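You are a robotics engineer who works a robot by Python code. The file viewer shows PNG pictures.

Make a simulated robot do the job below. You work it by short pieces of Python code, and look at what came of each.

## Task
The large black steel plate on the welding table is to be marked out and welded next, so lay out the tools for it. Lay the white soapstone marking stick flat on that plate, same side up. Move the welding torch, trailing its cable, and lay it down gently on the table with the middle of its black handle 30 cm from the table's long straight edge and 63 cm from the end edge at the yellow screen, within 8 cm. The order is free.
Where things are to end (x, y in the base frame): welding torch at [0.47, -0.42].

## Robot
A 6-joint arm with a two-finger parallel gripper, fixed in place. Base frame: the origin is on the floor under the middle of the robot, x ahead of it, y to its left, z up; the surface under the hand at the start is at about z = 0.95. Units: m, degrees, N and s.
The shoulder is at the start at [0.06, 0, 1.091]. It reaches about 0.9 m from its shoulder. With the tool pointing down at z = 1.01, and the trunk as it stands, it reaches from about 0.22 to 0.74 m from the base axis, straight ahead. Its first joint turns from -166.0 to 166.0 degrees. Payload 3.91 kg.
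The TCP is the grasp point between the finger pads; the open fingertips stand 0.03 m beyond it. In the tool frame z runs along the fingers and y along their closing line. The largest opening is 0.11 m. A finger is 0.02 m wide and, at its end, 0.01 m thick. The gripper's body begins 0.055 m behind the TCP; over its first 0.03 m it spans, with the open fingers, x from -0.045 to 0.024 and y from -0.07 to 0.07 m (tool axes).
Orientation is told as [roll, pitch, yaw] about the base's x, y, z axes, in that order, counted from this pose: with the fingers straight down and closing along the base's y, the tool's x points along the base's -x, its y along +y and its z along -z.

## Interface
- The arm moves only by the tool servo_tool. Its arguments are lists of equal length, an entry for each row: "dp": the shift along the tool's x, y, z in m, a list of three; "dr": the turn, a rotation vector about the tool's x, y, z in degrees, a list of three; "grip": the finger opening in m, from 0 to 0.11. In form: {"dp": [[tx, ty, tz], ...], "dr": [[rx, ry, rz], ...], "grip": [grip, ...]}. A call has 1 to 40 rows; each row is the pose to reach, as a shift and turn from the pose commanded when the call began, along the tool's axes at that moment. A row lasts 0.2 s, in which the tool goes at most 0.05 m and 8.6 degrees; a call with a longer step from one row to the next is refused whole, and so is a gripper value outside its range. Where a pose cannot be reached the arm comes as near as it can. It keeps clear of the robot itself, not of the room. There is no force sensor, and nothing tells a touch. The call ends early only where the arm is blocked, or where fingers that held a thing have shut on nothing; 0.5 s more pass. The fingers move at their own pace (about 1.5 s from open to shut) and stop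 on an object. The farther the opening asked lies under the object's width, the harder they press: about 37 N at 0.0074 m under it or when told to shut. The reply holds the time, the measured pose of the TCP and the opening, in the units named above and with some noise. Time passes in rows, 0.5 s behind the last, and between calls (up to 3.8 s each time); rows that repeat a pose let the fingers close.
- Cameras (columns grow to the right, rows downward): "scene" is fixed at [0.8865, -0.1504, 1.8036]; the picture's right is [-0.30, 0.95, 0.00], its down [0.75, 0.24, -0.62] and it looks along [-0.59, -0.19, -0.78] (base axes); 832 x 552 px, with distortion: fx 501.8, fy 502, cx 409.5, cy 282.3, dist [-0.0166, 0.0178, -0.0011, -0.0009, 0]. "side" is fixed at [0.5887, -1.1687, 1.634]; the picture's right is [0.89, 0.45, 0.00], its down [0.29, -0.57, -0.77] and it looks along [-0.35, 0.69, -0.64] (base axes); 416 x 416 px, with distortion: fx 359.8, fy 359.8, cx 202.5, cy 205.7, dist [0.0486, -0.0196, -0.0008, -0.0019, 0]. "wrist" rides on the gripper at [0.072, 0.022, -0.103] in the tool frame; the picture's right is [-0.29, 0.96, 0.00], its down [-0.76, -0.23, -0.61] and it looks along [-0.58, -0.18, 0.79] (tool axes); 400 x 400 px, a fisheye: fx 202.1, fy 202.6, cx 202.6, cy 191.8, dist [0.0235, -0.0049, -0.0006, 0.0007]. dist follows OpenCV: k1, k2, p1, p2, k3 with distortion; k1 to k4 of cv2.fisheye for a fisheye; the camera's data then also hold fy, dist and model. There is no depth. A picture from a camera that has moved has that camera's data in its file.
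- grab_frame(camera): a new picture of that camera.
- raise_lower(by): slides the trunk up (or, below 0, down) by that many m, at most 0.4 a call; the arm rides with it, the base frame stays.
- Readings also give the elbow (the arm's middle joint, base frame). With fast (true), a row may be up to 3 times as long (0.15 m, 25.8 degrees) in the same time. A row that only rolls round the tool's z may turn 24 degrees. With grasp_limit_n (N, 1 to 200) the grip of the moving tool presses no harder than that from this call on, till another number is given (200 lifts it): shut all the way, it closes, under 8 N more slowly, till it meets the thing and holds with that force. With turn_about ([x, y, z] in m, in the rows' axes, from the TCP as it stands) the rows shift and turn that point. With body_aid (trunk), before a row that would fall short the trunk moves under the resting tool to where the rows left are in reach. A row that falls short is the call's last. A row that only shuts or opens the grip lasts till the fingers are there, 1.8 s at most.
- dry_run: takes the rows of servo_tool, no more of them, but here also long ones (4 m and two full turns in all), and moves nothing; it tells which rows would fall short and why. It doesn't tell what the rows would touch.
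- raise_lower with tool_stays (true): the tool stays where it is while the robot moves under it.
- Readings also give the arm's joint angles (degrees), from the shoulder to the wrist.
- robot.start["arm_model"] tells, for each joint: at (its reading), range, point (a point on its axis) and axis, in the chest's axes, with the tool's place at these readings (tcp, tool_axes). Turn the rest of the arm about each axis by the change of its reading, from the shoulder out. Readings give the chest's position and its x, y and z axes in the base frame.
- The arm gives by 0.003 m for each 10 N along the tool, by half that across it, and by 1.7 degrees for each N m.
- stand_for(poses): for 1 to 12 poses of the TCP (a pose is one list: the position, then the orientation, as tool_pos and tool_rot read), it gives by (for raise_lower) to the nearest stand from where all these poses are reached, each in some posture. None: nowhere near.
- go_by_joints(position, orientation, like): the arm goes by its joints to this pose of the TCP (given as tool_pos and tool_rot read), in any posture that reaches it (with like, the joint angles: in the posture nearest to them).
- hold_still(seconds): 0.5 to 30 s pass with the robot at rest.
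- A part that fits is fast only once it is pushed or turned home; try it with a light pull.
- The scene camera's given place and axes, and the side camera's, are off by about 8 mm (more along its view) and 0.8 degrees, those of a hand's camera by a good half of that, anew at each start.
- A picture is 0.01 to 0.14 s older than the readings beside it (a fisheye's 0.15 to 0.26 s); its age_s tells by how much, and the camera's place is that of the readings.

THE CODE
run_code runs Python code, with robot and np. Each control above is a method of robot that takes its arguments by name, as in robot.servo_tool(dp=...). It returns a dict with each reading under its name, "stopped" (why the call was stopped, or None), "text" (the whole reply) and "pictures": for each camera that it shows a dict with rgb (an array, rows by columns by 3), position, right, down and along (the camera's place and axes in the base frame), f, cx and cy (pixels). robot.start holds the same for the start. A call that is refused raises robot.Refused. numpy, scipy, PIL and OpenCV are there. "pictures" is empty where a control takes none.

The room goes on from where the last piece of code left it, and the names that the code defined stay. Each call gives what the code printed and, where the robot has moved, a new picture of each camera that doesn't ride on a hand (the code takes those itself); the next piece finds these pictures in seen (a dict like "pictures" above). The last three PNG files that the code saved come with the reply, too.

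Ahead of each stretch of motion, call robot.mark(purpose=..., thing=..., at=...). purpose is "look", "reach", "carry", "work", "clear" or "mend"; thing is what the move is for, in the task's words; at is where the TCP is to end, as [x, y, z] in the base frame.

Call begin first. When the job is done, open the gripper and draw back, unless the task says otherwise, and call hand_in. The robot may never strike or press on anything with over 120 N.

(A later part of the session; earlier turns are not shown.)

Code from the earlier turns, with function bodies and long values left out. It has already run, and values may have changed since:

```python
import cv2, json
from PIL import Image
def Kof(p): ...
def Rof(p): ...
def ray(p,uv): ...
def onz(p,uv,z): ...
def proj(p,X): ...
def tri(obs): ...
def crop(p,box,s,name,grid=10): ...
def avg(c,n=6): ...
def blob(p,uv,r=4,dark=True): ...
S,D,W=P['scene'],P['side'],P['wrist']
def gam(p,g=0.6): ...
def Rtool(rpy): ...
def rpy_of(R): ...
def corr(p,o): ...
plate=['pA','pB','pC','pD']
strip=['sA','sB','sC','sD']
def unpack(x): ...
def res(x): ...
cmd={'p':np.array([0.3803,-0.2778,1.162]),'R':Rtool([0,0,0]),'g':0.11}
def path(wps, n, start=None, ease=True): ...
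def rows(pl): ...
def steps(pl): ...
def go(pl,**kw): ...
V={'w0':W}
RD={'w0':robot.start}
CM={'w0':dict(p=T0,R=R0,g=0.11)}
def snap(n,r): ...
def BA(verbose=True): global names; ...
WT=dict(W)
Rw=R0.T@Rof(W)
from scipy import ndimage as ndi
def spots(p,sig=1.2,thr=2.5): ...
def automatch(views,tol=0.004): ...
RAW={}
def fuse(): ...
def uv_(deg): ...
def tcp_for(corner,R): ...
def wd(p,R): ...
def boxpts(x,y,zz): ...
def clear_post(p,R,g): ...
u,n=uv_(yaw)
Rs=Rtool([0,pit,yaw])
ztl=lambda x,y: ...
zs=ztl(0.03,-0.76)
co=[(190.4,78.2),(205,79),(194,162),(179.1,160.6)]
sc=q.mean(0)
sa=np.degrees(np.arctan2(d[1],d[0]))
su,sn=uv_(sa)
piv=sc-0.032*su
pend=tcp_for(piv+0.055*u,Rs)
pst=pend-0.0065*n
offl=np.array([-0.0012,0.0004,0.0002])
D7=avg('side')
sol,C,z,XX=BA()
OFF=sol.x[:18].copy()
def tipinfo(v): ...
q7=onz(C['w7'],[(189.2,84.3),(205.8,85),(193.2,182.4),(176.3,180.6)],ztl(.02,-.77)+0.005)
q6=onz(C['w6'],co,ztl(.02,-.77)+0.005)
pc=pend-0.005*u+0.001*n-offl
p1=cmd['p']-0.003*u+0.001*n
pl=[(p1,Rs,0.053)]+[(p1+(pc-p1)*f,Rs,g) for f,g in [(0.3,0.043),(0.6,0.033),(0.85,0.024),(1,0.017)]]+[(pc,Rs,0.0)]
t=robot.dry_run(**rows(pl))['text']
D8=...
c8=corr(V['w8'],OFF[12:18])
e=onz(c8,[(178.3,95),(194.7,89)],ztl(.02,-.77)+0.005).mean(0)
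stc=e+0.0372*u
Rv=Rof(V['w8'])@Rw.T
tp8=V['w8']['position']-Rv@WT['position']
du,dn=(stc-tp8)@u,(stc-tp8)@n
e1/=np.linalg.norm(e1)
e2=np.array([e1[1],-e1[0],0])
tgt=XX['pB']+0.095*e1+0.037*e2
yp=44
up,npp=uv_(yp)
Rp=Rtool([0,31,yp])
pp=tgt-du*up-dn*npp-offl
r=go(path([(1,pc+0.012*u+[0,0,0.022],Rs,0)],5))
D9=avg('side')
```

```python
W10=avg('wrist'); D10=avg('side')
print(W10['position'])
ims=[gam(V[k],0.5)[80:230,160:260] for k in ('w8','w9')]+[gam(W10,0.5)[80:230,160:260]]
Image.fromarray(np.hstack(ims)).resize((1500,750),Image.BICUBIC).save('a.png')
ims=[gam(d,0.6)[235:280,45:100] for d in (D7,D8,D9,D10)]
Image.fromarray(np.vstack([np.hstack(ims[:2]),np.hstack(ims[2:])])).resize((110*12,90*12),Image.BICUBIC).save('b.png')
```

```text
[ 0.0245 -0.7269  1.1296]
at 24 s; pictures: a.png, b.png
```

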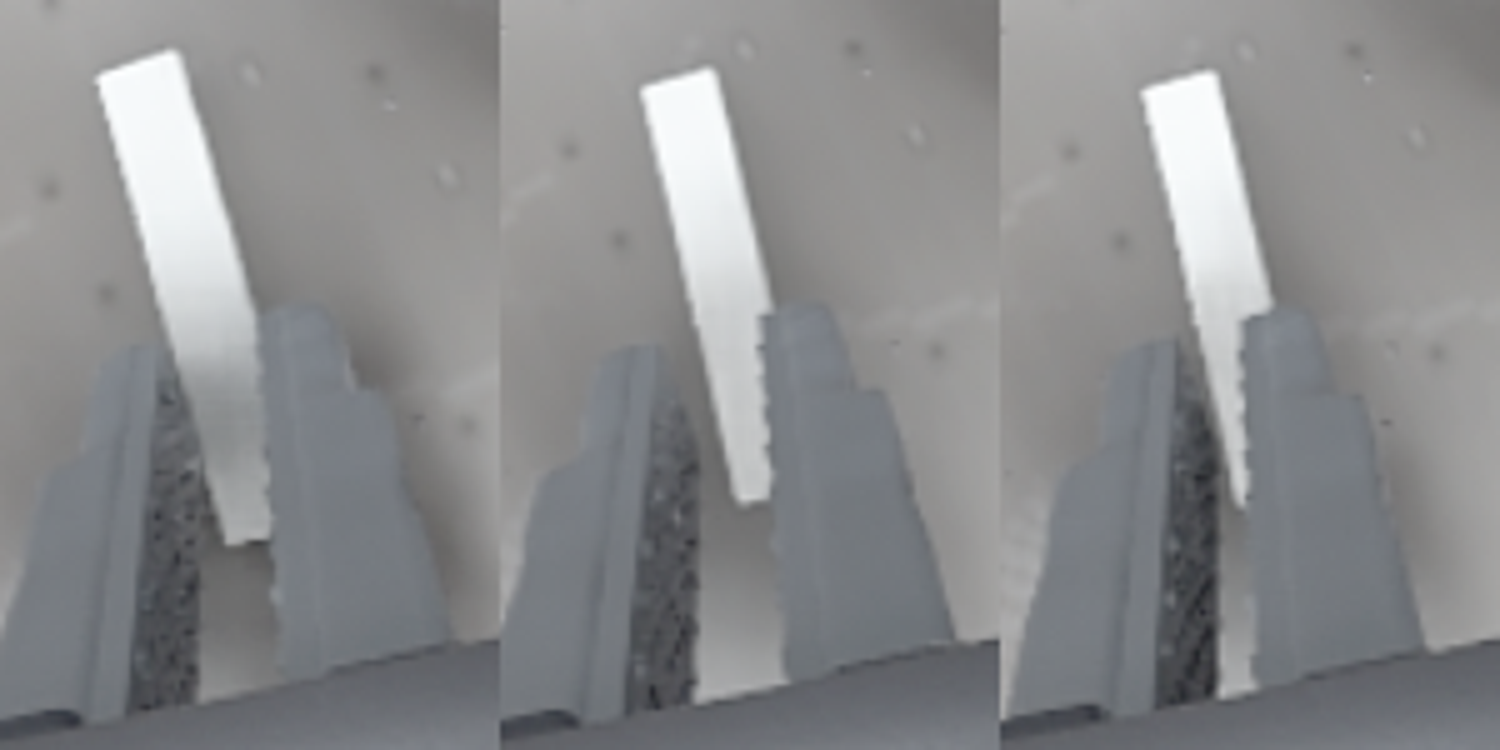

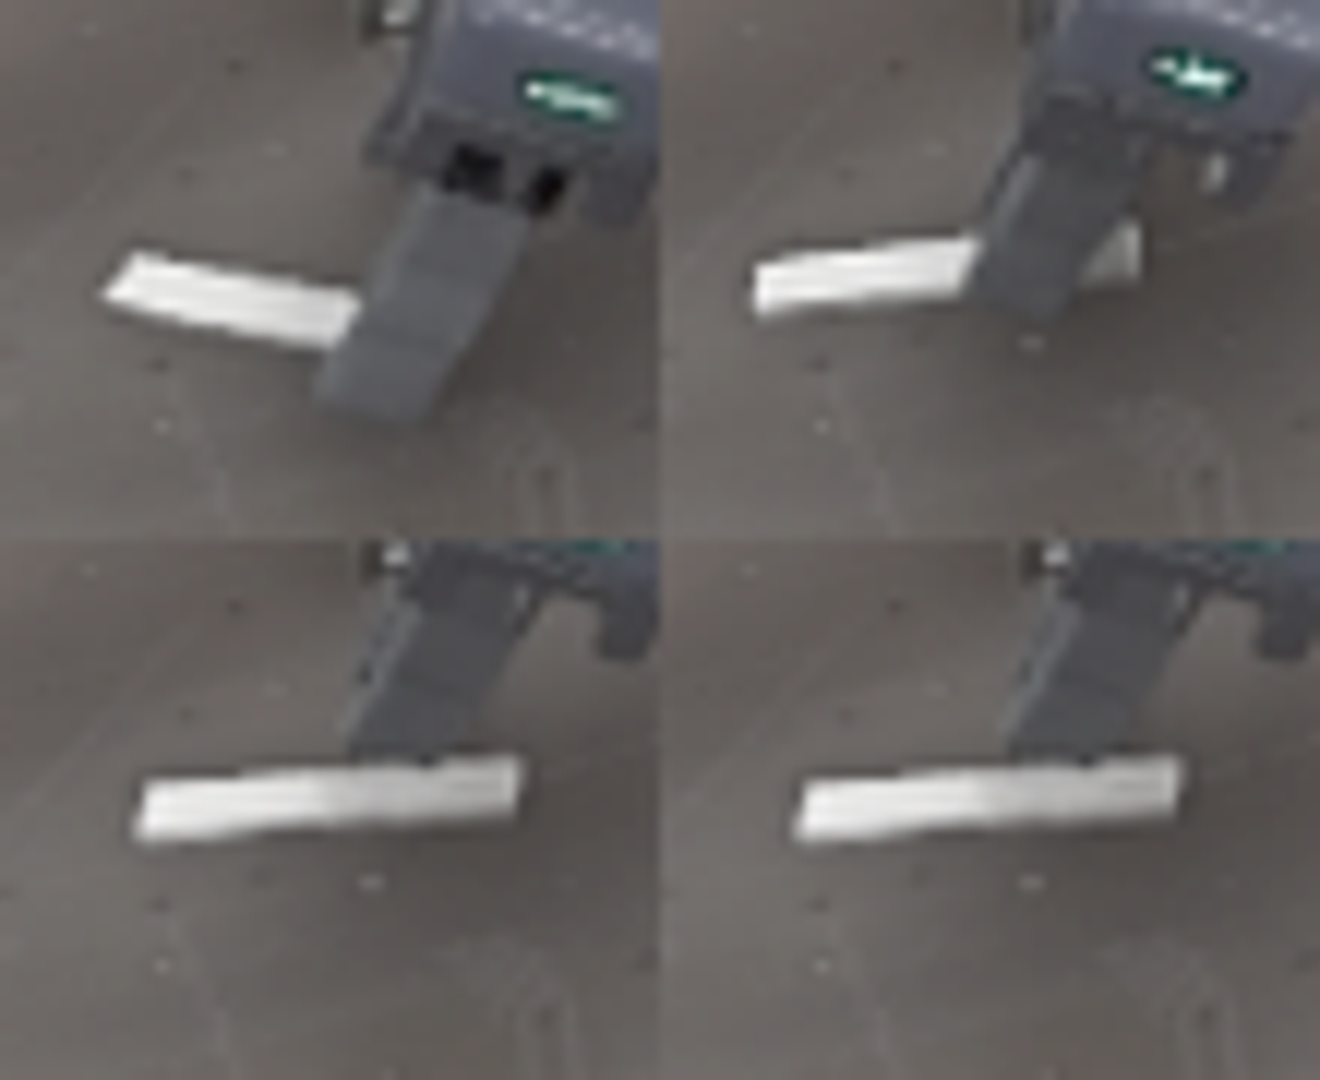

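```python
W11=avg('wrist',10); D11=avg('side',16); S11=avg('scene')
print(W11['position'])
V['w9']=W11
off=fuse()
automatch(['w9','w8','w7','w6','w5','w1','w0','w2','w3','w4','scene','side'],0.0035)
sol,C,z,XX=BA(); OFF=sol.x[:18].copy()
TP={}
for v in ('w6','w7','w8','w9'):
    TP[v]=tipinfo(v); print('   tcp-cmd',(TP[v][0]-CM[v]['p']).round(4),rpy_of(TP[v][1]).round(2))
def ortho(c,p,cen,ang,zz,L=0.1,Wd=0.03,res=0.0001):
    uu,nn=uv_(ang); A,B=np.meshgrid(np.arange(-L/2,L/2,res),np.arange(Wd/2,-Wd/2,-res))
    Xw=np.array([cen[0],cen[1],zz])+A[...,None]*uu+B[...,None]*nn
    m=proj(c,Xw.reshape(-1,3)).reshape(*A.shape,2).astype(np.float32)
    return cv2.remap(np.asarray(p['rgb']).astype(np.float32),m[...,0],m[...,1],cv2.INTER_CUBIC)
zs=ztl(.02,-.77)
q9=onz(C['w9'],[(187.7,97.2),(202.7,93.3),(207,181)],zs+0.005); print(q9.round(4))
d=q9[2]-q9[0]; sa9=np.degrees(np.arctan2(d[1],d[0])); sc9=(q9[1]+q9[2])/2; print(sc9,sa9,np.linalg.norm(d))
q6=onz(C['w6'],co,zs+0.005); sc6=q6.mean(0)
os_=[ortho(C['w6'],V['w6'],sc6,13.5,zs+.005),ortho(C['w7'],V['w7'],sc6,13.5,zs+.005),ortho(C['w8'],V['w8'],stc,35,zs+.005),ortho(C['w9'],RAW['w9'],sc9,sa9,zs+.005)]
Image.fromarray(np.clip((np.vstack(os_)-130)*2,0,255).astype(np.uint8)).save('a.png')
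for nm,c,p,cen,ang in [('side0',C['side'],D,sc6,13.5),('scene0',C['scene'],S,sc6,13.5),('side9',C['side'],D11,sc9,sa9),('w6',C['w6'],V['w6'],sc6,13.5)]:
    o=ortho(c,p,cen,ang,zs,L=0.12,Wd=0.05).mean(2)
    out=[]
    for pr in (o[:,400:700].mean(1),o[230:270].mean(0)):
        h=(np.percentile(pr,88)+np.percentile(pr,20))/2; i=np.nonzero(pr>h)[0]; out.append(((i[0]-len(pr)/2)*0.1,(i[-1]-len(pr)/2)*0.1,len(i)*0.1))
    dv=c['position']-cen; uu,nn=uv_(ang); print(nm,np.round(out,1).tolist(),'slope n,u',round(dv@nn/dv[2],2),round(dv@uu/dv[2],2))
crop(gam(W11,0.5),(150,80,270,230),7,'b.png')
```

```text
[ 0.0245 -0.7269  1.1296]
off [[-0.0013  0.0003  0.001 ]
 [-0.0009  0.0005  0.0009]] [[0.0009 0.0013 0.001 ]
 [0.0007 0.0005 0.001 ]]
106 {'w9': 47, 'w8': 41, 'w7': 41, 'w6': 45, 'w5': 24, 'w1': 19, 'w0': 44, 'w2': 9, 'w3': 19, 'w4': 14, 'scene': 76, 'side': 75}
cost 67.24437936421964 685
[[ 0.0056 -0.0028 -0.0202 -0.0049  0.0012 -0.0042]
 [ 0.0027 -0.0022  0.0034 -0.005   0.0023 -0.0037]
 [-0.0018  0.0035  0.0077 -0.0075  0.0013 -0.0022]]
z [ 0.9483  0.9573  0.9628 -0.0013 -0.0006  0.0008  0.0013] sd [0.0018 0.0018 0.0018 0.0016 0.0001 0.0011 0.0012]
['w0', 'w1', 'w2', 'w3', 'w4', 'w5', 'w6', 'w7', 'w8', 'w9']
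[[ 0.0005  0.0001 -0.0011 -0.0004  0.0002 -0.0001]
 [ 0.0002  0.     -0.0001 -0.0002 -0.0009  0.0016]
 [-0.0003 -0.0003 -0.0004  0.0007 -0.0009 -0.0002]
 [ 0.     -0.0003  0.0003  0.0007  0.0014 -0.0005]
 [-0.001   0.0004 -0.0004  0.0011  0.0003 -0.0001]
 [-0.     -0.0007  0.0011 -0.0001 -0.0009  0.    ]
 [-0.0004 -0.0006 -0.0001  0.001  -0.0005  0.0001]
 [ 0.0003  0.001  -0.0014 -0.0007  0.0002 -0.0011]
 [ 0.0005 -0.0002  0.0001 -0.0011  0.0007 -0.0002]
 [-0.0003  0.0003  0.001  -0.0004  0.0001  0.0006]]
finger res [-0.3  0.5 -0.2  0.5 -0.5  1.   0.1  0.2  0.8 -0.2 -0.7  0.2 -0.2  0.   1.  -0.4  1.3 -0.1 -0.7 -0.8]
w6 -1 [ 0.0693 -0.7666  0.9741] above table 0.0265
w6 1 [ 0.0367 -0.7205  0.9741] above table 0.0265
   tcp-cmd [-0.0017 -0.0002  0.0002] [ 0.03 30.94 35.26]
w7 -1 [ 0.0565 -0.7757  0.9522] above table 0.0047
w7 1 [ 0.0238 -0.7294  0.9522] above table 0.0047
   tcp-cmd [0.0006 0.0022 0.0038] [ 0.04 30.8  35.29]
w8 -1 [ 0.0332 -0.756   0.9514] above table 0.0039
w8 1 [ 0.0264 -0.7462  0.9514] above table 0.0039
   tcp-cmd [-0.0013  0.0003  0.0003] [ 0.15 30.92 34.98]
w9 -1 [ 0.0437 -0.749   0.9735] above table 0.026
w9 1 [ 0.0365 -0.7385  0.9736] above table 0.026
   tcp-cmd [-0.0008  0.0008  0.0005] [ 0.14 30.97 34.97]
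[[-0.0103 -0.7846  0.9525]
 [-0.0175 -0.7732  0.9525]
 [ 0.0524 -0.7432  0.9525]]
[ 0.01740666 -0.75822206  0.95249986] 33.43248230106022 0.07505440856558182
side0 [[-10.2, 3.3, 13.6], [-41.2, 35.7, 77.0]] slope n,u -0.75 0.68
scene0 [[-4.5, 8.8, 13.4], [-43.1, 33.0, 76.2]] slope n,u 0.47 1.15
side9 [[-11.3, 2.5, 13.9], [-39.9, 35.0, 64.5]] slope n,u -0.96 0.37
w6 [[-5.6, 7.7, 13.4], [-39.4, 36.6, 76.1]] slope n,u 0.23 0.2
at 24 s; pictures: a.png, b.png
```

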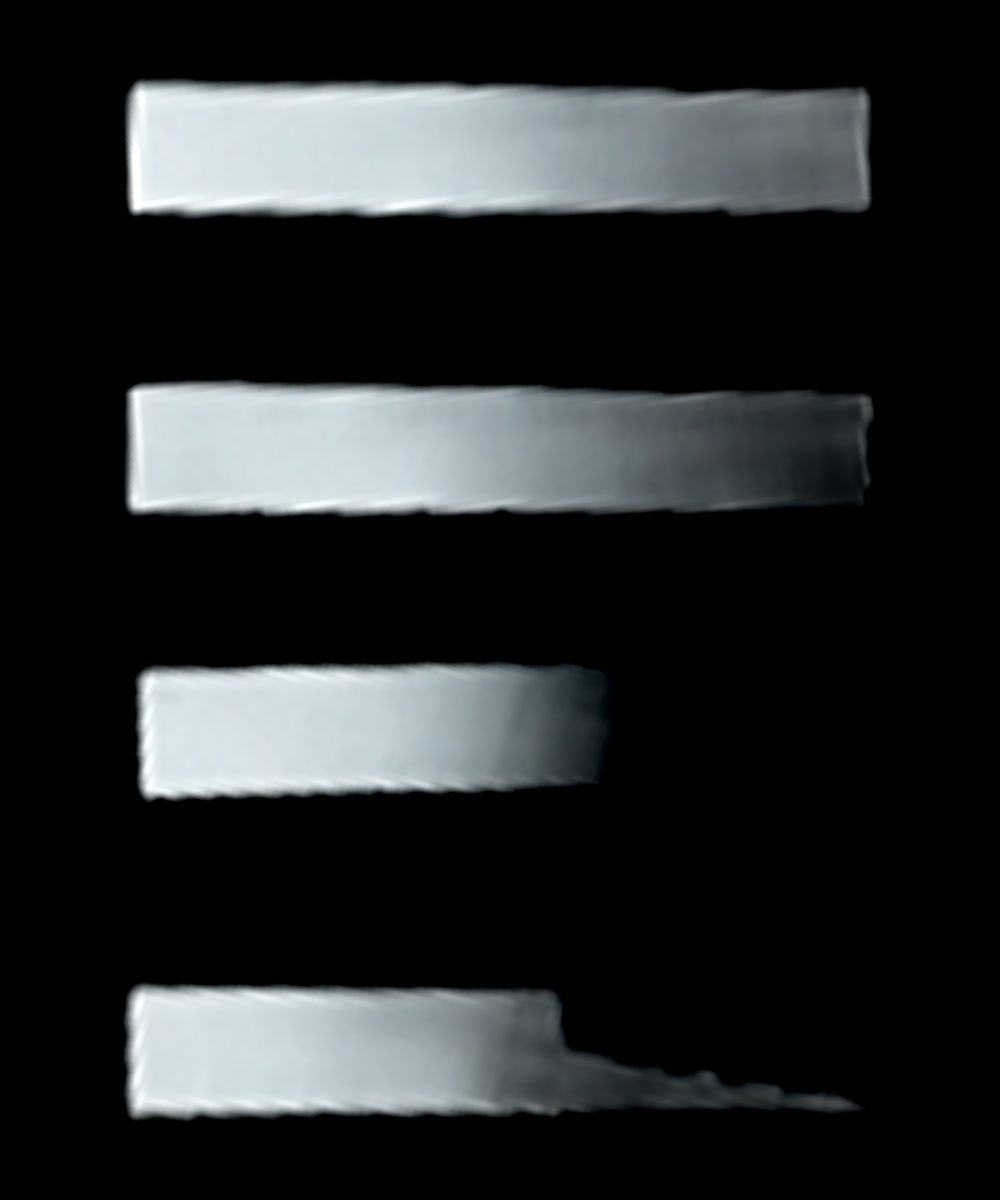

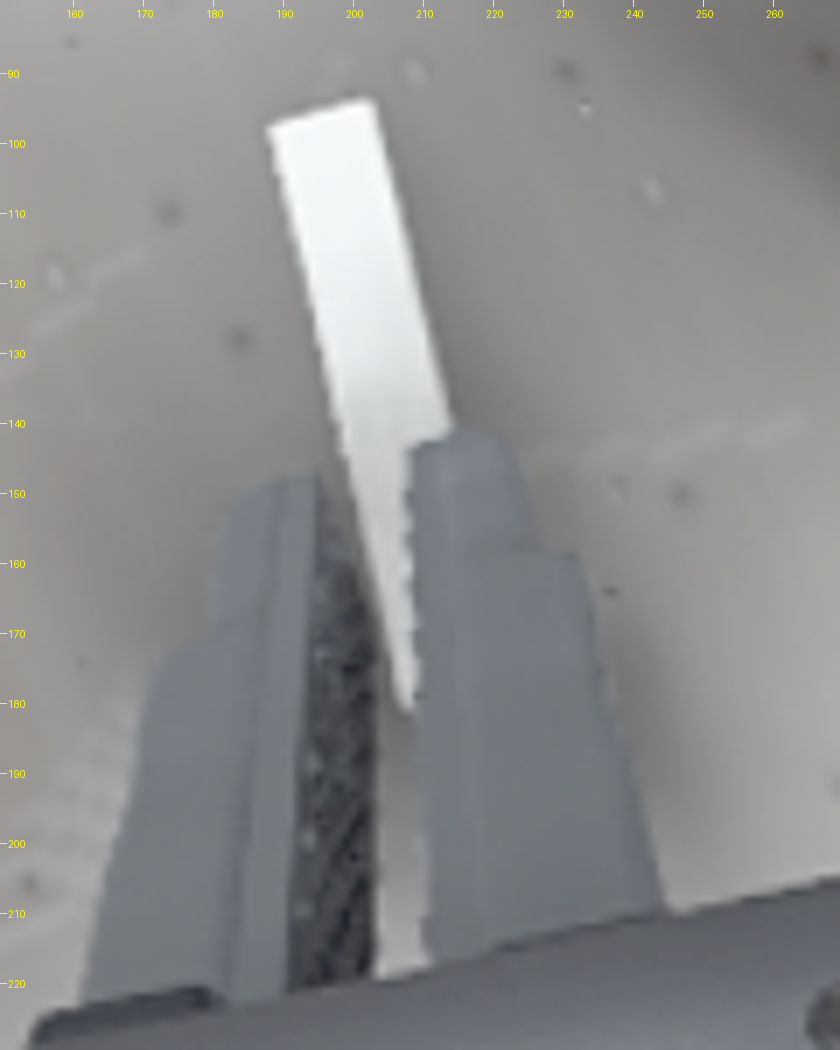

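```python
def shift(a,b,box):
    x0,y0,x1,y1=box; A=np.asarray(a['rgb'],np.float32); B=np.asarray(b['rgb'],np.float32)
    f=lambda I: ndi.gaussian_filter(I[...,2]-I[...,0]*0.9,0.8)
    f2=lambda I: ndi.gaussian_filter(I.mean(2),0.7)-ndi.gaussian_filter(I.mean(2),2)
    out=[]
    for ff in (f,f2):
        a_,b_=ff(A),ff(B); best=[]
        for s in np.arange(-7,7,0.05):
            bb=ndi.shift(b_[y0-10:y1+10,x0-10:x1+10],(0.24*s,-s),order=3)[10:-10,10:-10]
            best.append((np.corrcoef(a_[y0:y1,x0:x1].ravel(),bb.ravel())[0,1],s))
        out.append(np.round(max(best),2))
    return out
for nm,b_ in (('w9',RAW['w9']),('now',W11)):
    print(nm,'left',shift(RAW['w8'],b_,(156,190,198,214)),'right',shift(RAW['w8'],b_,(220,175,252,204)))
o=ortho(C['side'],D11,sc9,sa9,zs,L=0.12,Wd=0.05).mean(2); print(o[::10,280:520].mean(1).round(0))
o=ortho(C['scene'],S,sc6,13.5,zs,L=0.12,Wd=0.05).mean(2); print(o[240:290,850:1100:10].mean(0).round(0))
crop(gam(V['w1'],0.6),(125,150,175,200),18,'a.png',5)
crop(gam(V['w1'],0.6),(245,120,295,170),18,'b.png',5)
```

```text
w9 left [array([0.96, 4.55]), array([0.76, 4.45])] right [array([ 0.99, -5.05]), array([ 0.24, -7.  ])]
now left [array([0.96, 4.55]), array([0.76, 4.45])] right [array([ 0.99, -5.05]), array([ 0.24, -7.  ])]
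[ 58.  58.  58.  57.  57.  56.  55.  52.  48.  45.  44.  51.  71. 105. 144. 180. 206. 217. 216. 213. 212. 213. 215. 214. 208. 197. 180. 157. 132. 106.  82.
  63.  52.  47.  48.  50.  52.  53.  54.  54.  54.  54.  54.  54.  55.  56.  56.  57.  57.  58.]
[231. 232. 229. 227. 224. 218. 203. 184. 166. 147. 127. 114. 107. 103.  99.  97.  99. 101. 102. 102. 103. 103. 103. 103. 103.]
at 24 s; pictures: a.png, b.png
```

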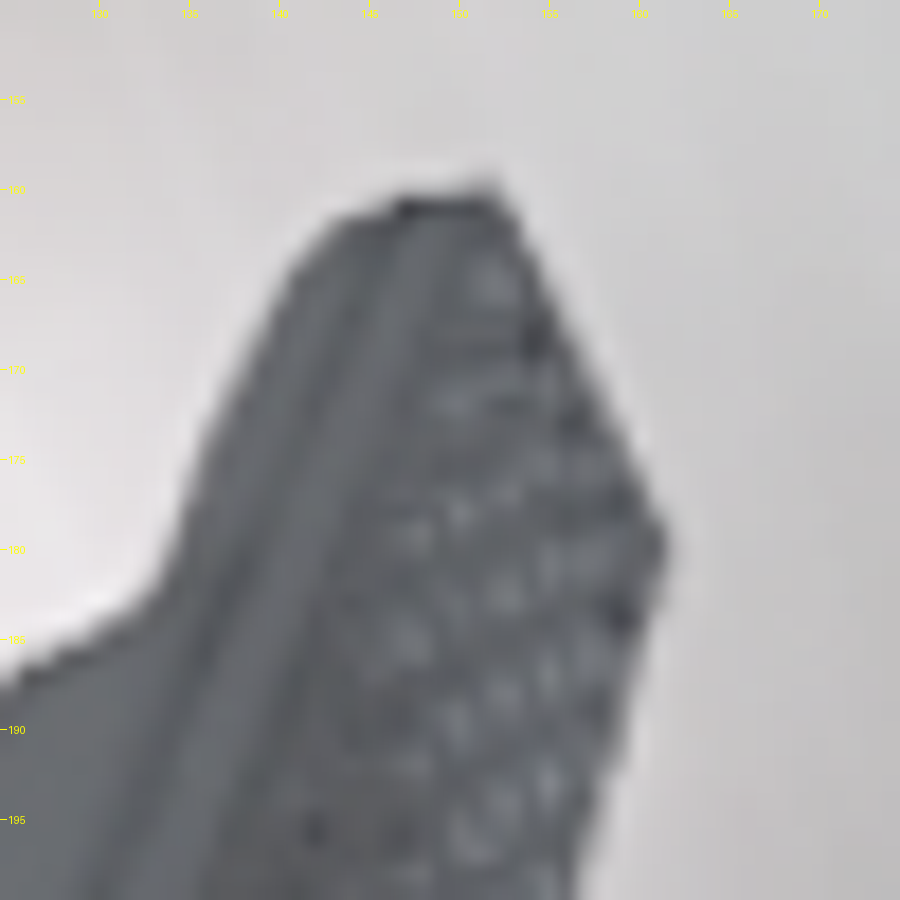

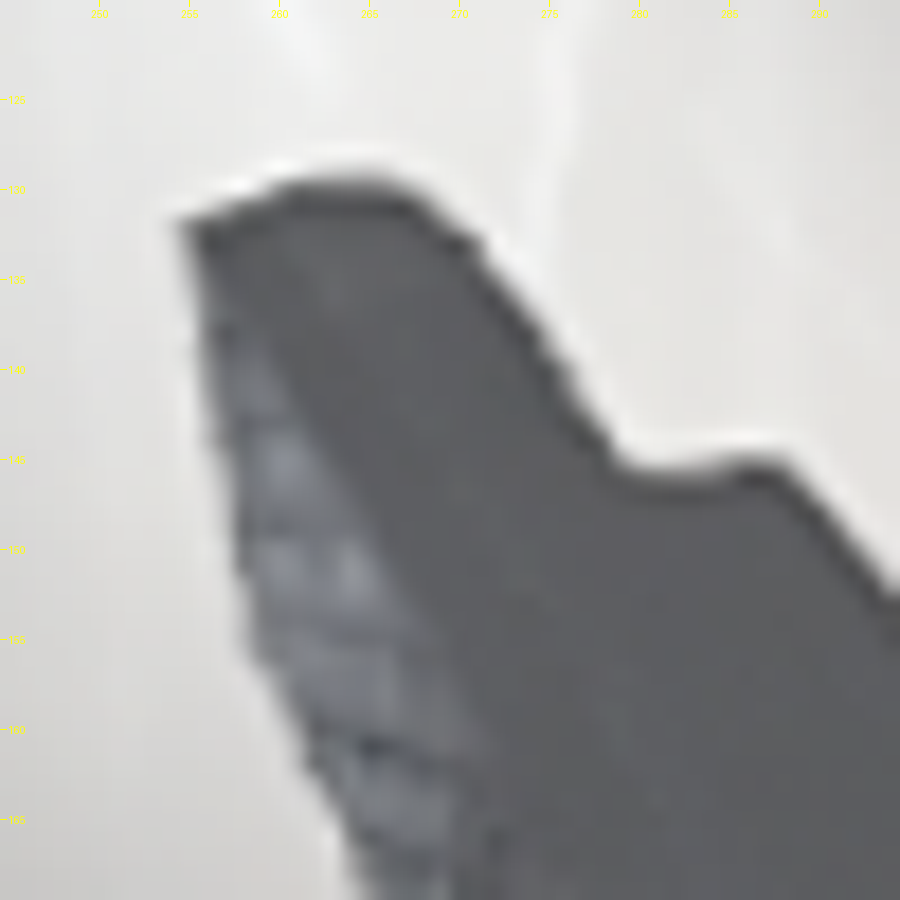

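```python
offl=np.array([-0.0011,0.0005,0.0004])
CORN=np.array([-0.0094,0,0.03+z[3]])
pc2=tcp_for(sc9+0.003*u,Rs)-offl; pc2[2]=0.9802
print(pc2,wd(pc2+offl,Rs),clear_post(pc2+offl,Rs,0.026))
p0=cmd['p'].copy()
pl=[(p0,Rs,0.027)]+path([(1,pc2,Rs,0.027)],5,start=dict(p=p0,R=Rs,g=0.027))+[(pc2,Rs,0.0)]
t=robot.dry_run(**rows(pl))['text']; print(t)
if t.startswith('every') and min(clear_post(pc2+offl,Rs,0.026).values())>0.01 and wd(pc2+offl,Rs)<0.698:
    robot.mark(purpose='mend',thing='white soapstone marking stick',at=(pc2+offl).round(4).tolist())
    r=go(pl,grasp_limit_n=200); snap('w10',r); crop(gam(V['w10']),(120,50,320,230),5,'a.png')
    D10=avg('side'); crop(gam(D10),(40,180,130,290),8,'b.png')
```

```text
[ 0.02645173 -0.75315887  0.9802    ] 0.6960281998025034 {'body': 0.012, 'finger': 0.035, 'cam': 0.021}
every row is in reach
time: 26.5
tool_pos: [0.0244, -0.7526, 0.9805]
tool_rot: [0.1, 30.8, 35.1]
opening: 0.0115
joint angles: [85.7, 82.4, 0.0, 4.4, -26.9, 77.8, -118.4]
elbow: [0.088, -0.3552, 1.1699]
joints allow a turn about the tool's z of: [290.0, -50.0]
trunk travel left (down, up): [-0.531, 0.059]
chest position: [0.0006, -0.001, 1.0903]
chest axes: [[1.0, 0.0, 0.0001], [0.0, 1.0, 0.0013], [-0.0001, -0.0013, 1.0]]
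stopped None cmd [ 0.0265 -0.7532  0.9802] [-0. 31. 35.]
[ 0.0051 -0.7422  1.1066]
at 27 s; pictures: scene, side, a.png, b.png
```

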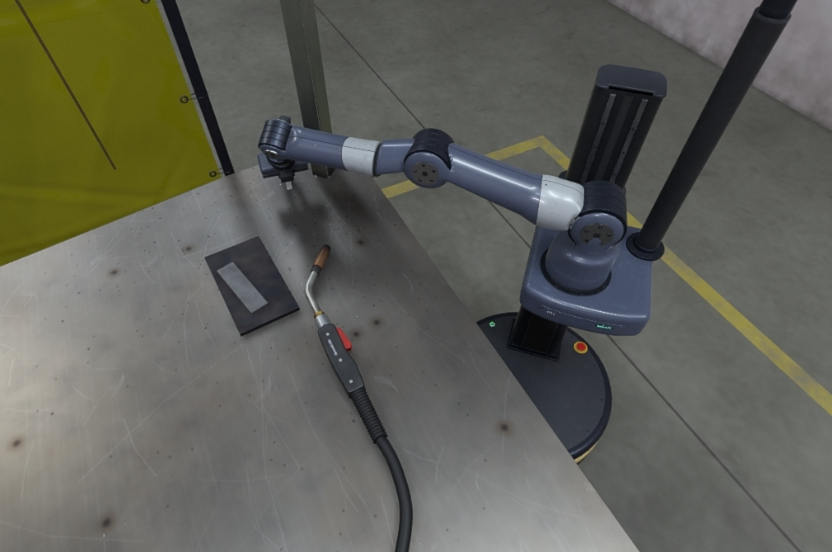

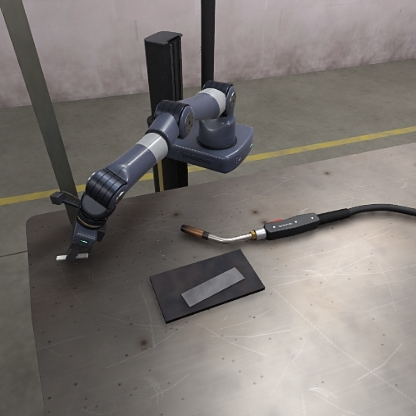

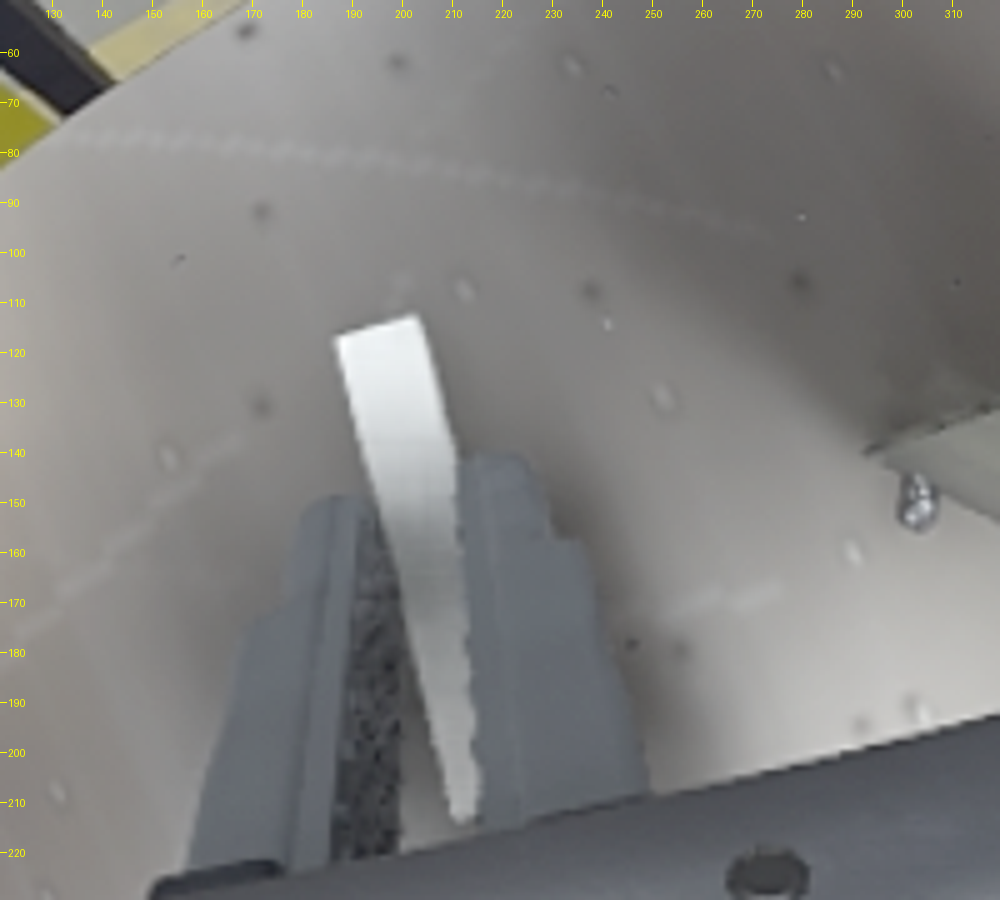

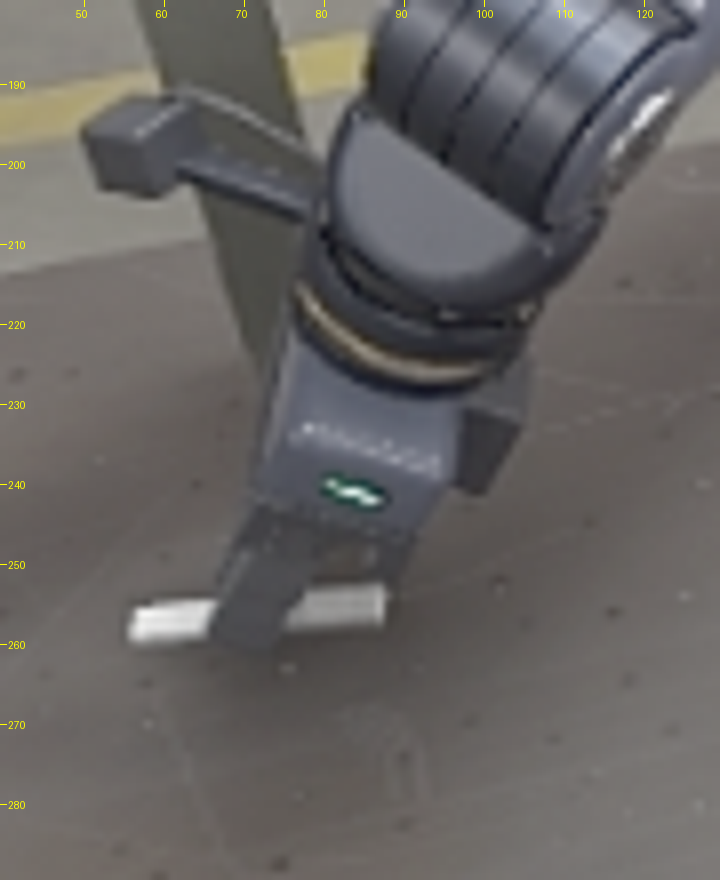

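```python
du=(sc9-(pc2+offl))@u; dn=(sc9-(pc2+offl))@n
yp=45; up,npp=uv_(yp); Rp=Rtool([0,31,yp]); pp=tgt-du*up-dn*npp-offl; pp[2]=0.9802+(z[1]-z[0]); print(pp,wd(pp,Rp))
robot.mark(purpose='carry',thing='white soapstone marking stick',at=(pp+offl).round(4).tolist())
pm=np.array([0.165,-0.695,0.9802+0.007])
pl=path([(0.12,pc2+0.016*u+[0,0,0.004],Rs,0),(1,pm,Rtool([0,31,40]),0)],11)
r=go(pl); snap('w11',r); crop(gam(V['w11']),(120,50,320,230),5,'a.png')
D12=avg('side'); crop(gam(D12),(80,180,190,290),8,'b.png')
```

```text
[ 0.32584665 -0.67475157  0.98925808] 0.692758995836998
time: 29.6
tool_pos: [0.1614, -0.6942, 0.9883]
tool_rot: [0.3, 30.8, 39.9]
opening: 0.0115
joint angles: [73.7, 68.3, 0.0, 31.9, -30.3, 69.5, -105.3]
elbow: [0.1549, -0.3146, 1.2522]
joints allow a turn about the tool's z of: [270.0, -60.0]
trunk travel left (down, up): [-0.531, 0.059]
chest position: [0.0008, -0.0009, 1.0903]
chest axes: [[1.0, 0.0, -0.0001], [0.0, 1.0, 0.0012], [0.0001, -0.0012, 1.0]]
stopped None cmd [ 0.165  -0.695   0.9872] [-0. 31. 40.]
[ 0.1404 -0.6835  1.1126]
at 30 s; pictures: scene, side, a.png, b.png
```

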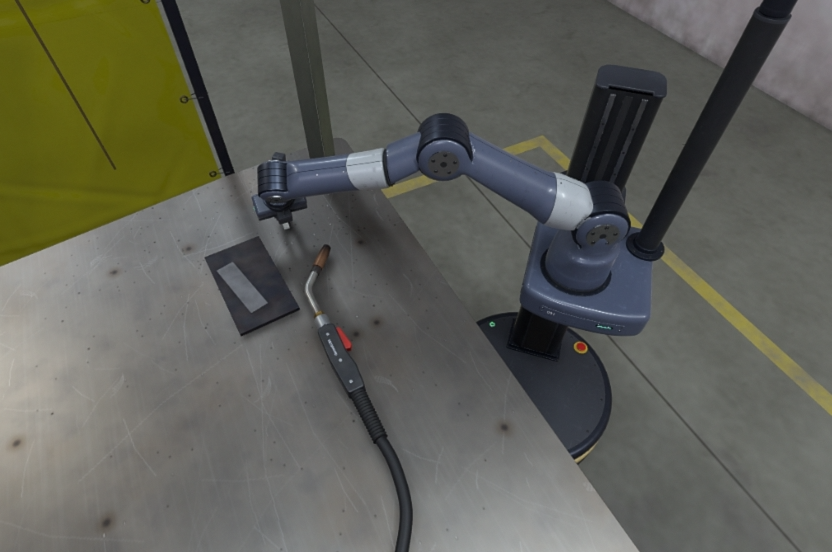

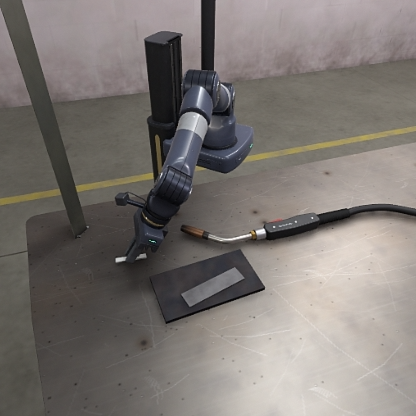

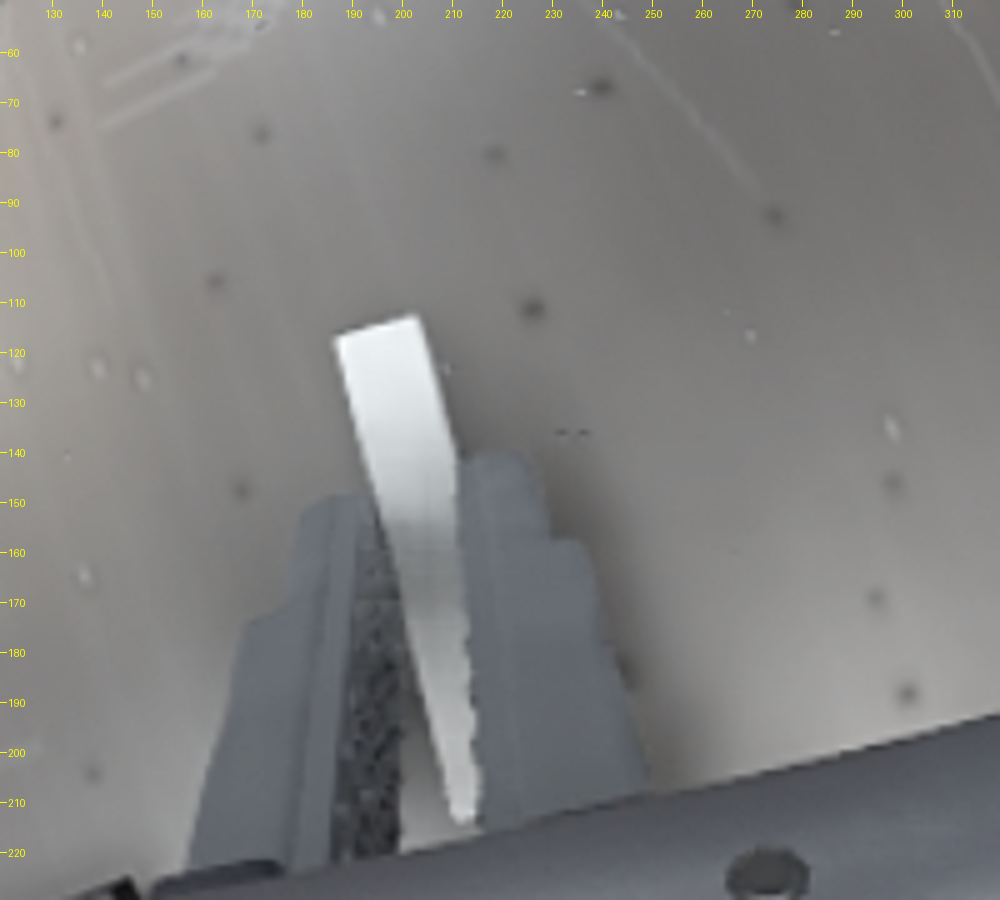

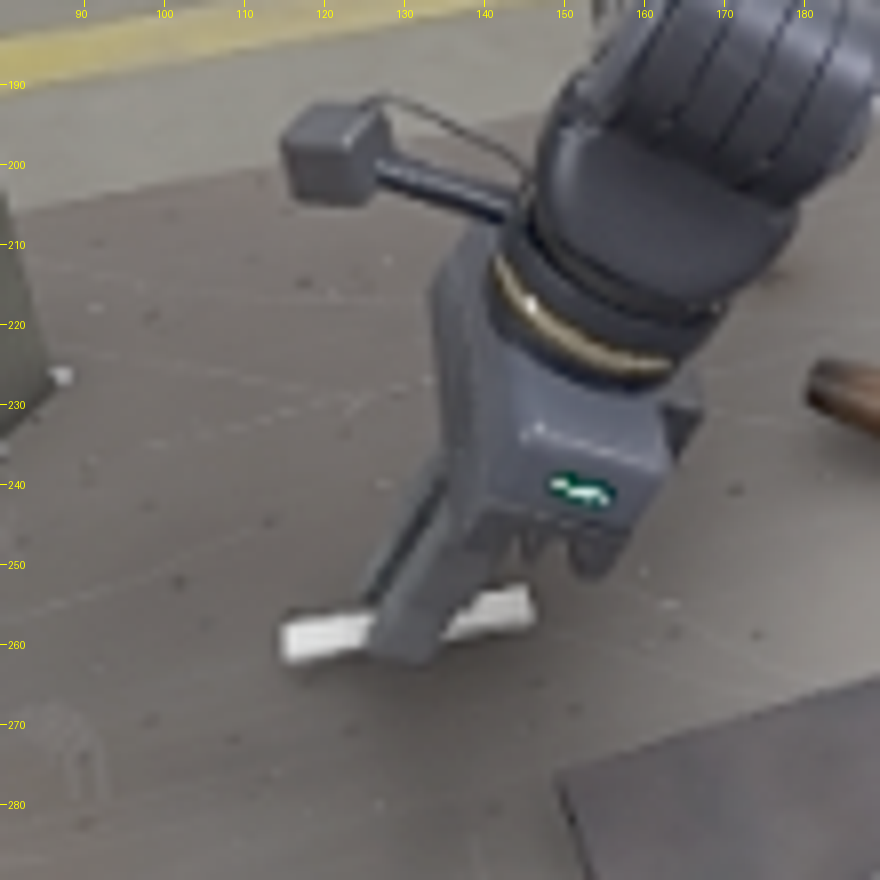

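```python
robot.mark(purpose='carry',thing='white soapstone marking stick',at=(pp+offl).round(4).tolist())
pl=path([(0.13,[0.18,-0.692,1.004],Rtool([0,31,40.5]),0),(0.5,[0.27,-0.679,1.012],Rtool([0,31,43.5]),0),(0.8,pp+[0,0,0.012],Rp,0),(1,pp,Rp,0)],14)
t=robot.dry_run(**rows(pl))['text']; print(t,steps(pl))
if t.startswith('every'):
    r=go(pl); snap('w12',r); crop(gam(V['w12']),(40,0,360,260),4,'a.png',20)
    D13=avg('side'); crop(gam(D13),(140,220,280,330),8,'b.png')
```

```text
every row is in reach (np.float64(0.029439981578418272), np.float64(0.9836837933812711))
time: 32.5
tool_pos: [0.3245, -0.6746, 0.9908]
tool_rot: [0.2, 31.0, 45.2]
opening: 0.0115
joint angles: [60.5, 79.0, 0.0, 9.7, -30.0, 83.3, -104.1]
elbow: [0.2335, -0.3047, 1.1879]
joints allow a turn about the tool's z of: [270.0, -60.0]
trunk travel left (down, up): [-0.531, 0.059]
chest position: [0.0006, -0.0011, 1.0907]
chest axes: [[1.0, 0.0, -0.0005], [0.0, 1.0, 0.001], [0.0005, -0.001, 1.0]]
stopped None cmd [ 0.3258 -0.6748  0.9893] [ 0. 31. 45.]
[ 0.303  -0.6656  1.117 ]
at 33 s; pictures: scene, side, a.png, b.png
```

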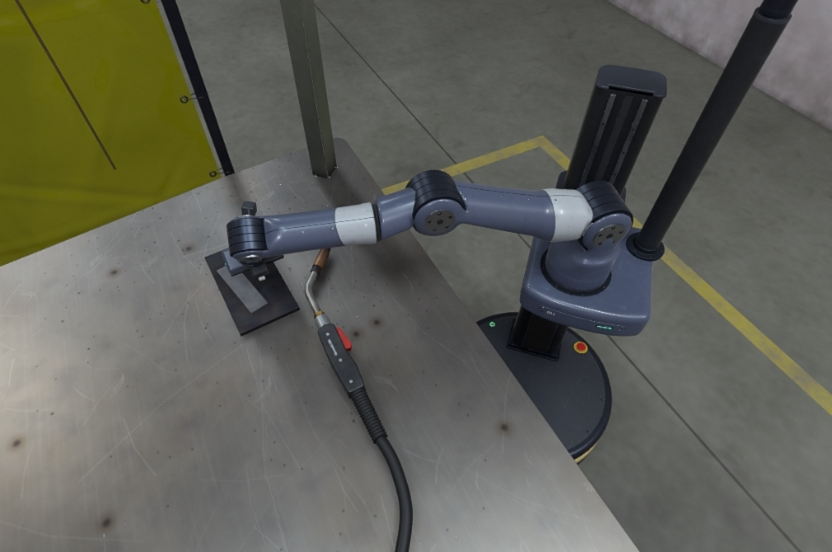

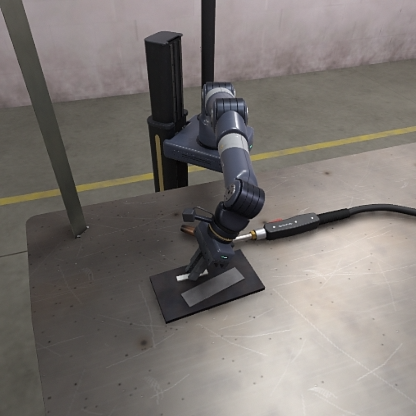

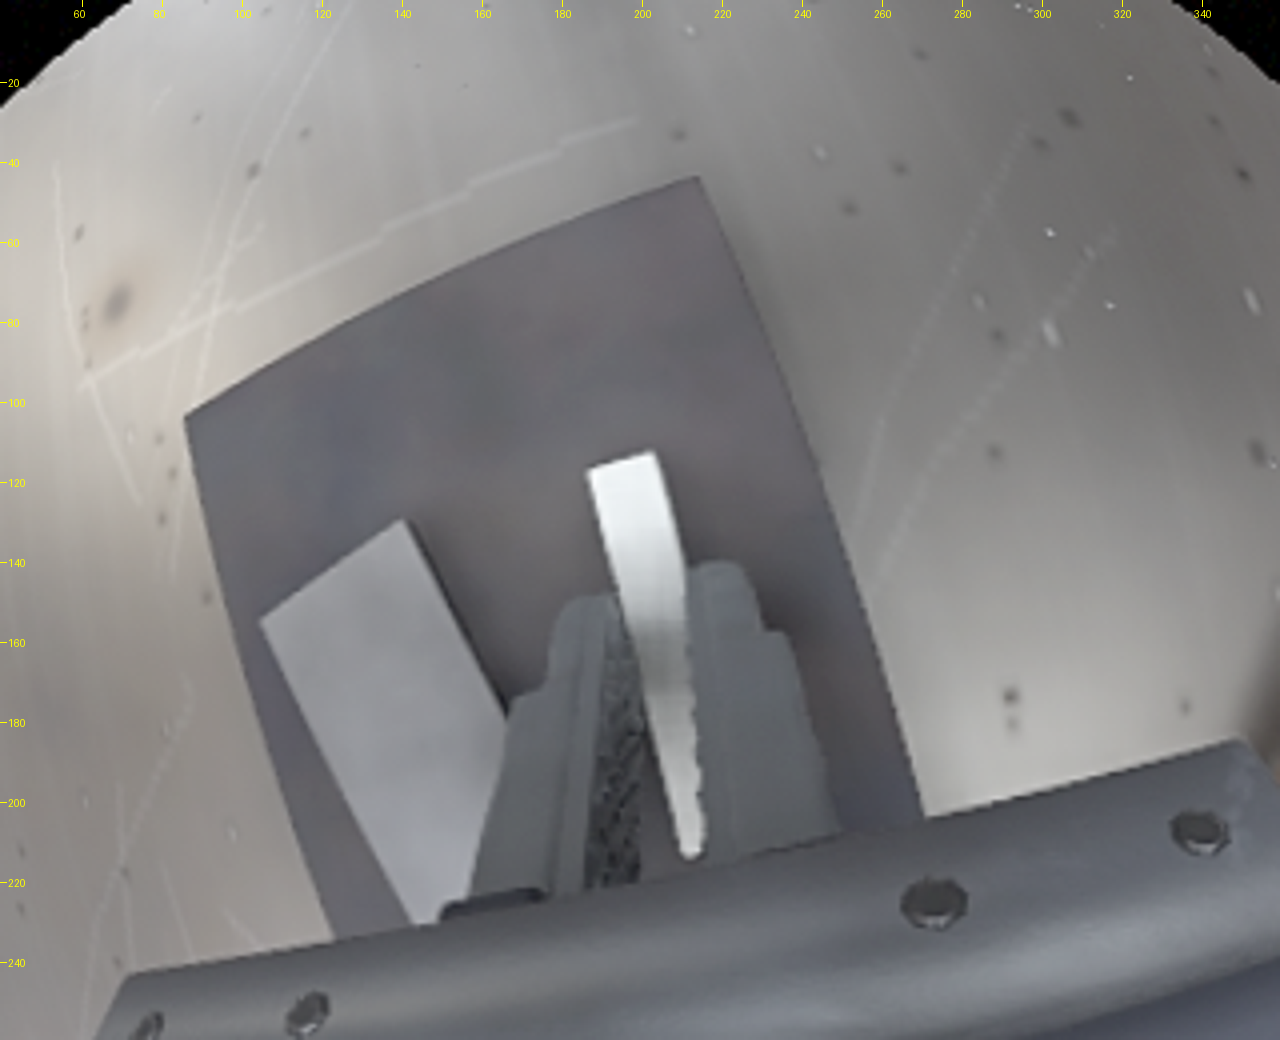

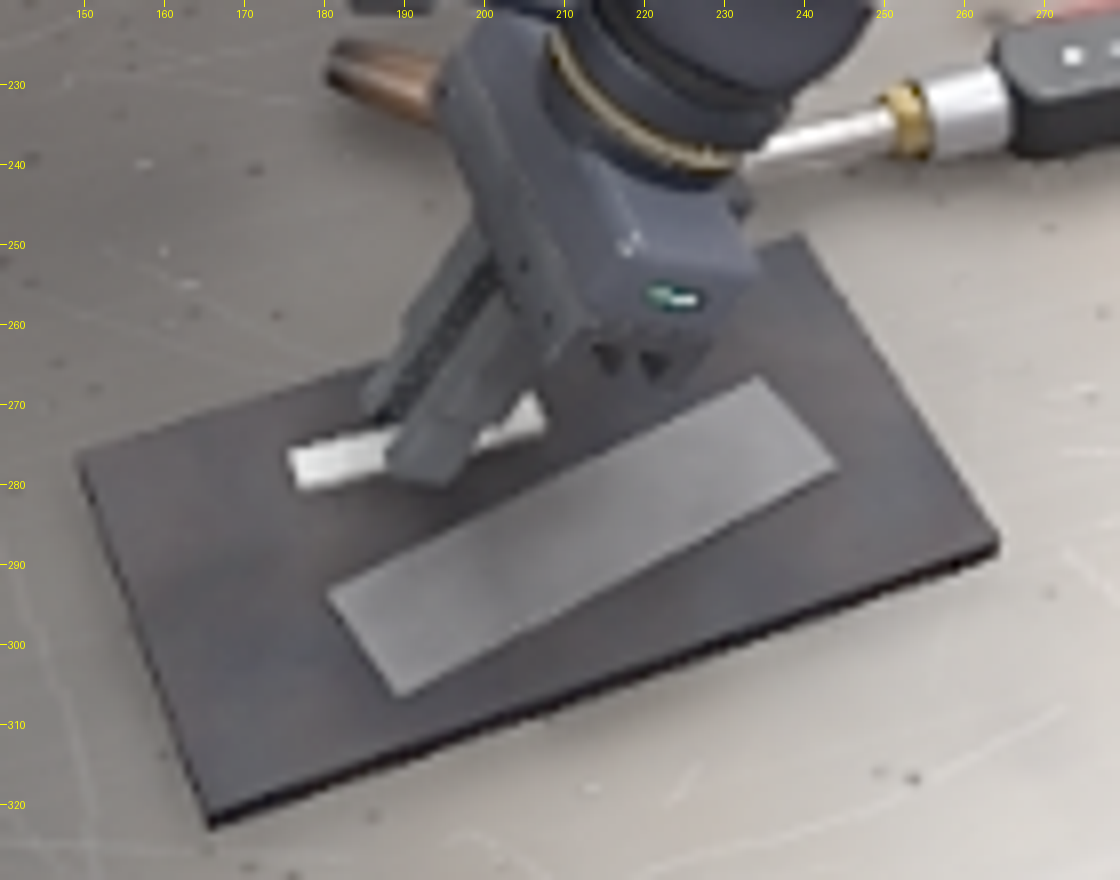

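```python
pe=np.array([0.33,-0.57,1.17])
robot.mark(purpose='clear',thing='white soapstone marking stick',at=pe.tolist())
pl=[(pp,Rp,0.025)]+path([(0.3,pp+0.018*up+[0,0,0.05],Rp,0.025),(1,pe,Rtool([0,15,45]),0.08)],9,start=dict(p=pp,R=Rp,g=0.025))
t=robot.dry_run(**rows(pl))['text']; print(t,steps(pl))
if t.startswith('every'):
    r=go(pl); snap('w13',r); crop(gam(V['w13'],0.8),(0,0,400,400),2,'a.png',20)
    Df=avg('side'); Sf=avg('scene'); crop(gam(Df,0.8),(140,190,360,330),5,'b.png'); crop(gam(Sf,0.8),(190,220,410,450),4,'c.png')
```

```text
every row is in reach (np.float64(0.037869648127329895), np.float64(4.335005710595849))
time: 35.2
tool_pos: [0.3285, -0.5678, 1.1702]
tool_rot: [-0.1, 14.9, 45.0]
opening: 0.0795
joint angles: [60.1, 54.0, 0.0, 24.1, -14.6, 97.7, -107.6]
elbow: [0.1973, -0.2411, 1.3277]
joints allow a turn about the tool's z of: [280.0, -60.0]
trunk travel left (down, up): [-0.531, 0.059]
chest position: [0.0006, -0.001, 1.0906]
chest axes: [[1.0, 0.0, -0.0004], [0.0, 1.0, 0.0009], [0.0004, -0.0009, 1.0]]
stopped None cmd [ 0.33 -0.57  1.17] [-0. 15. 45.]
[ 0.2814 -0.583   1.29  ]
at 35 s; pictures: scene, side, a.png, b.png, c.png
```

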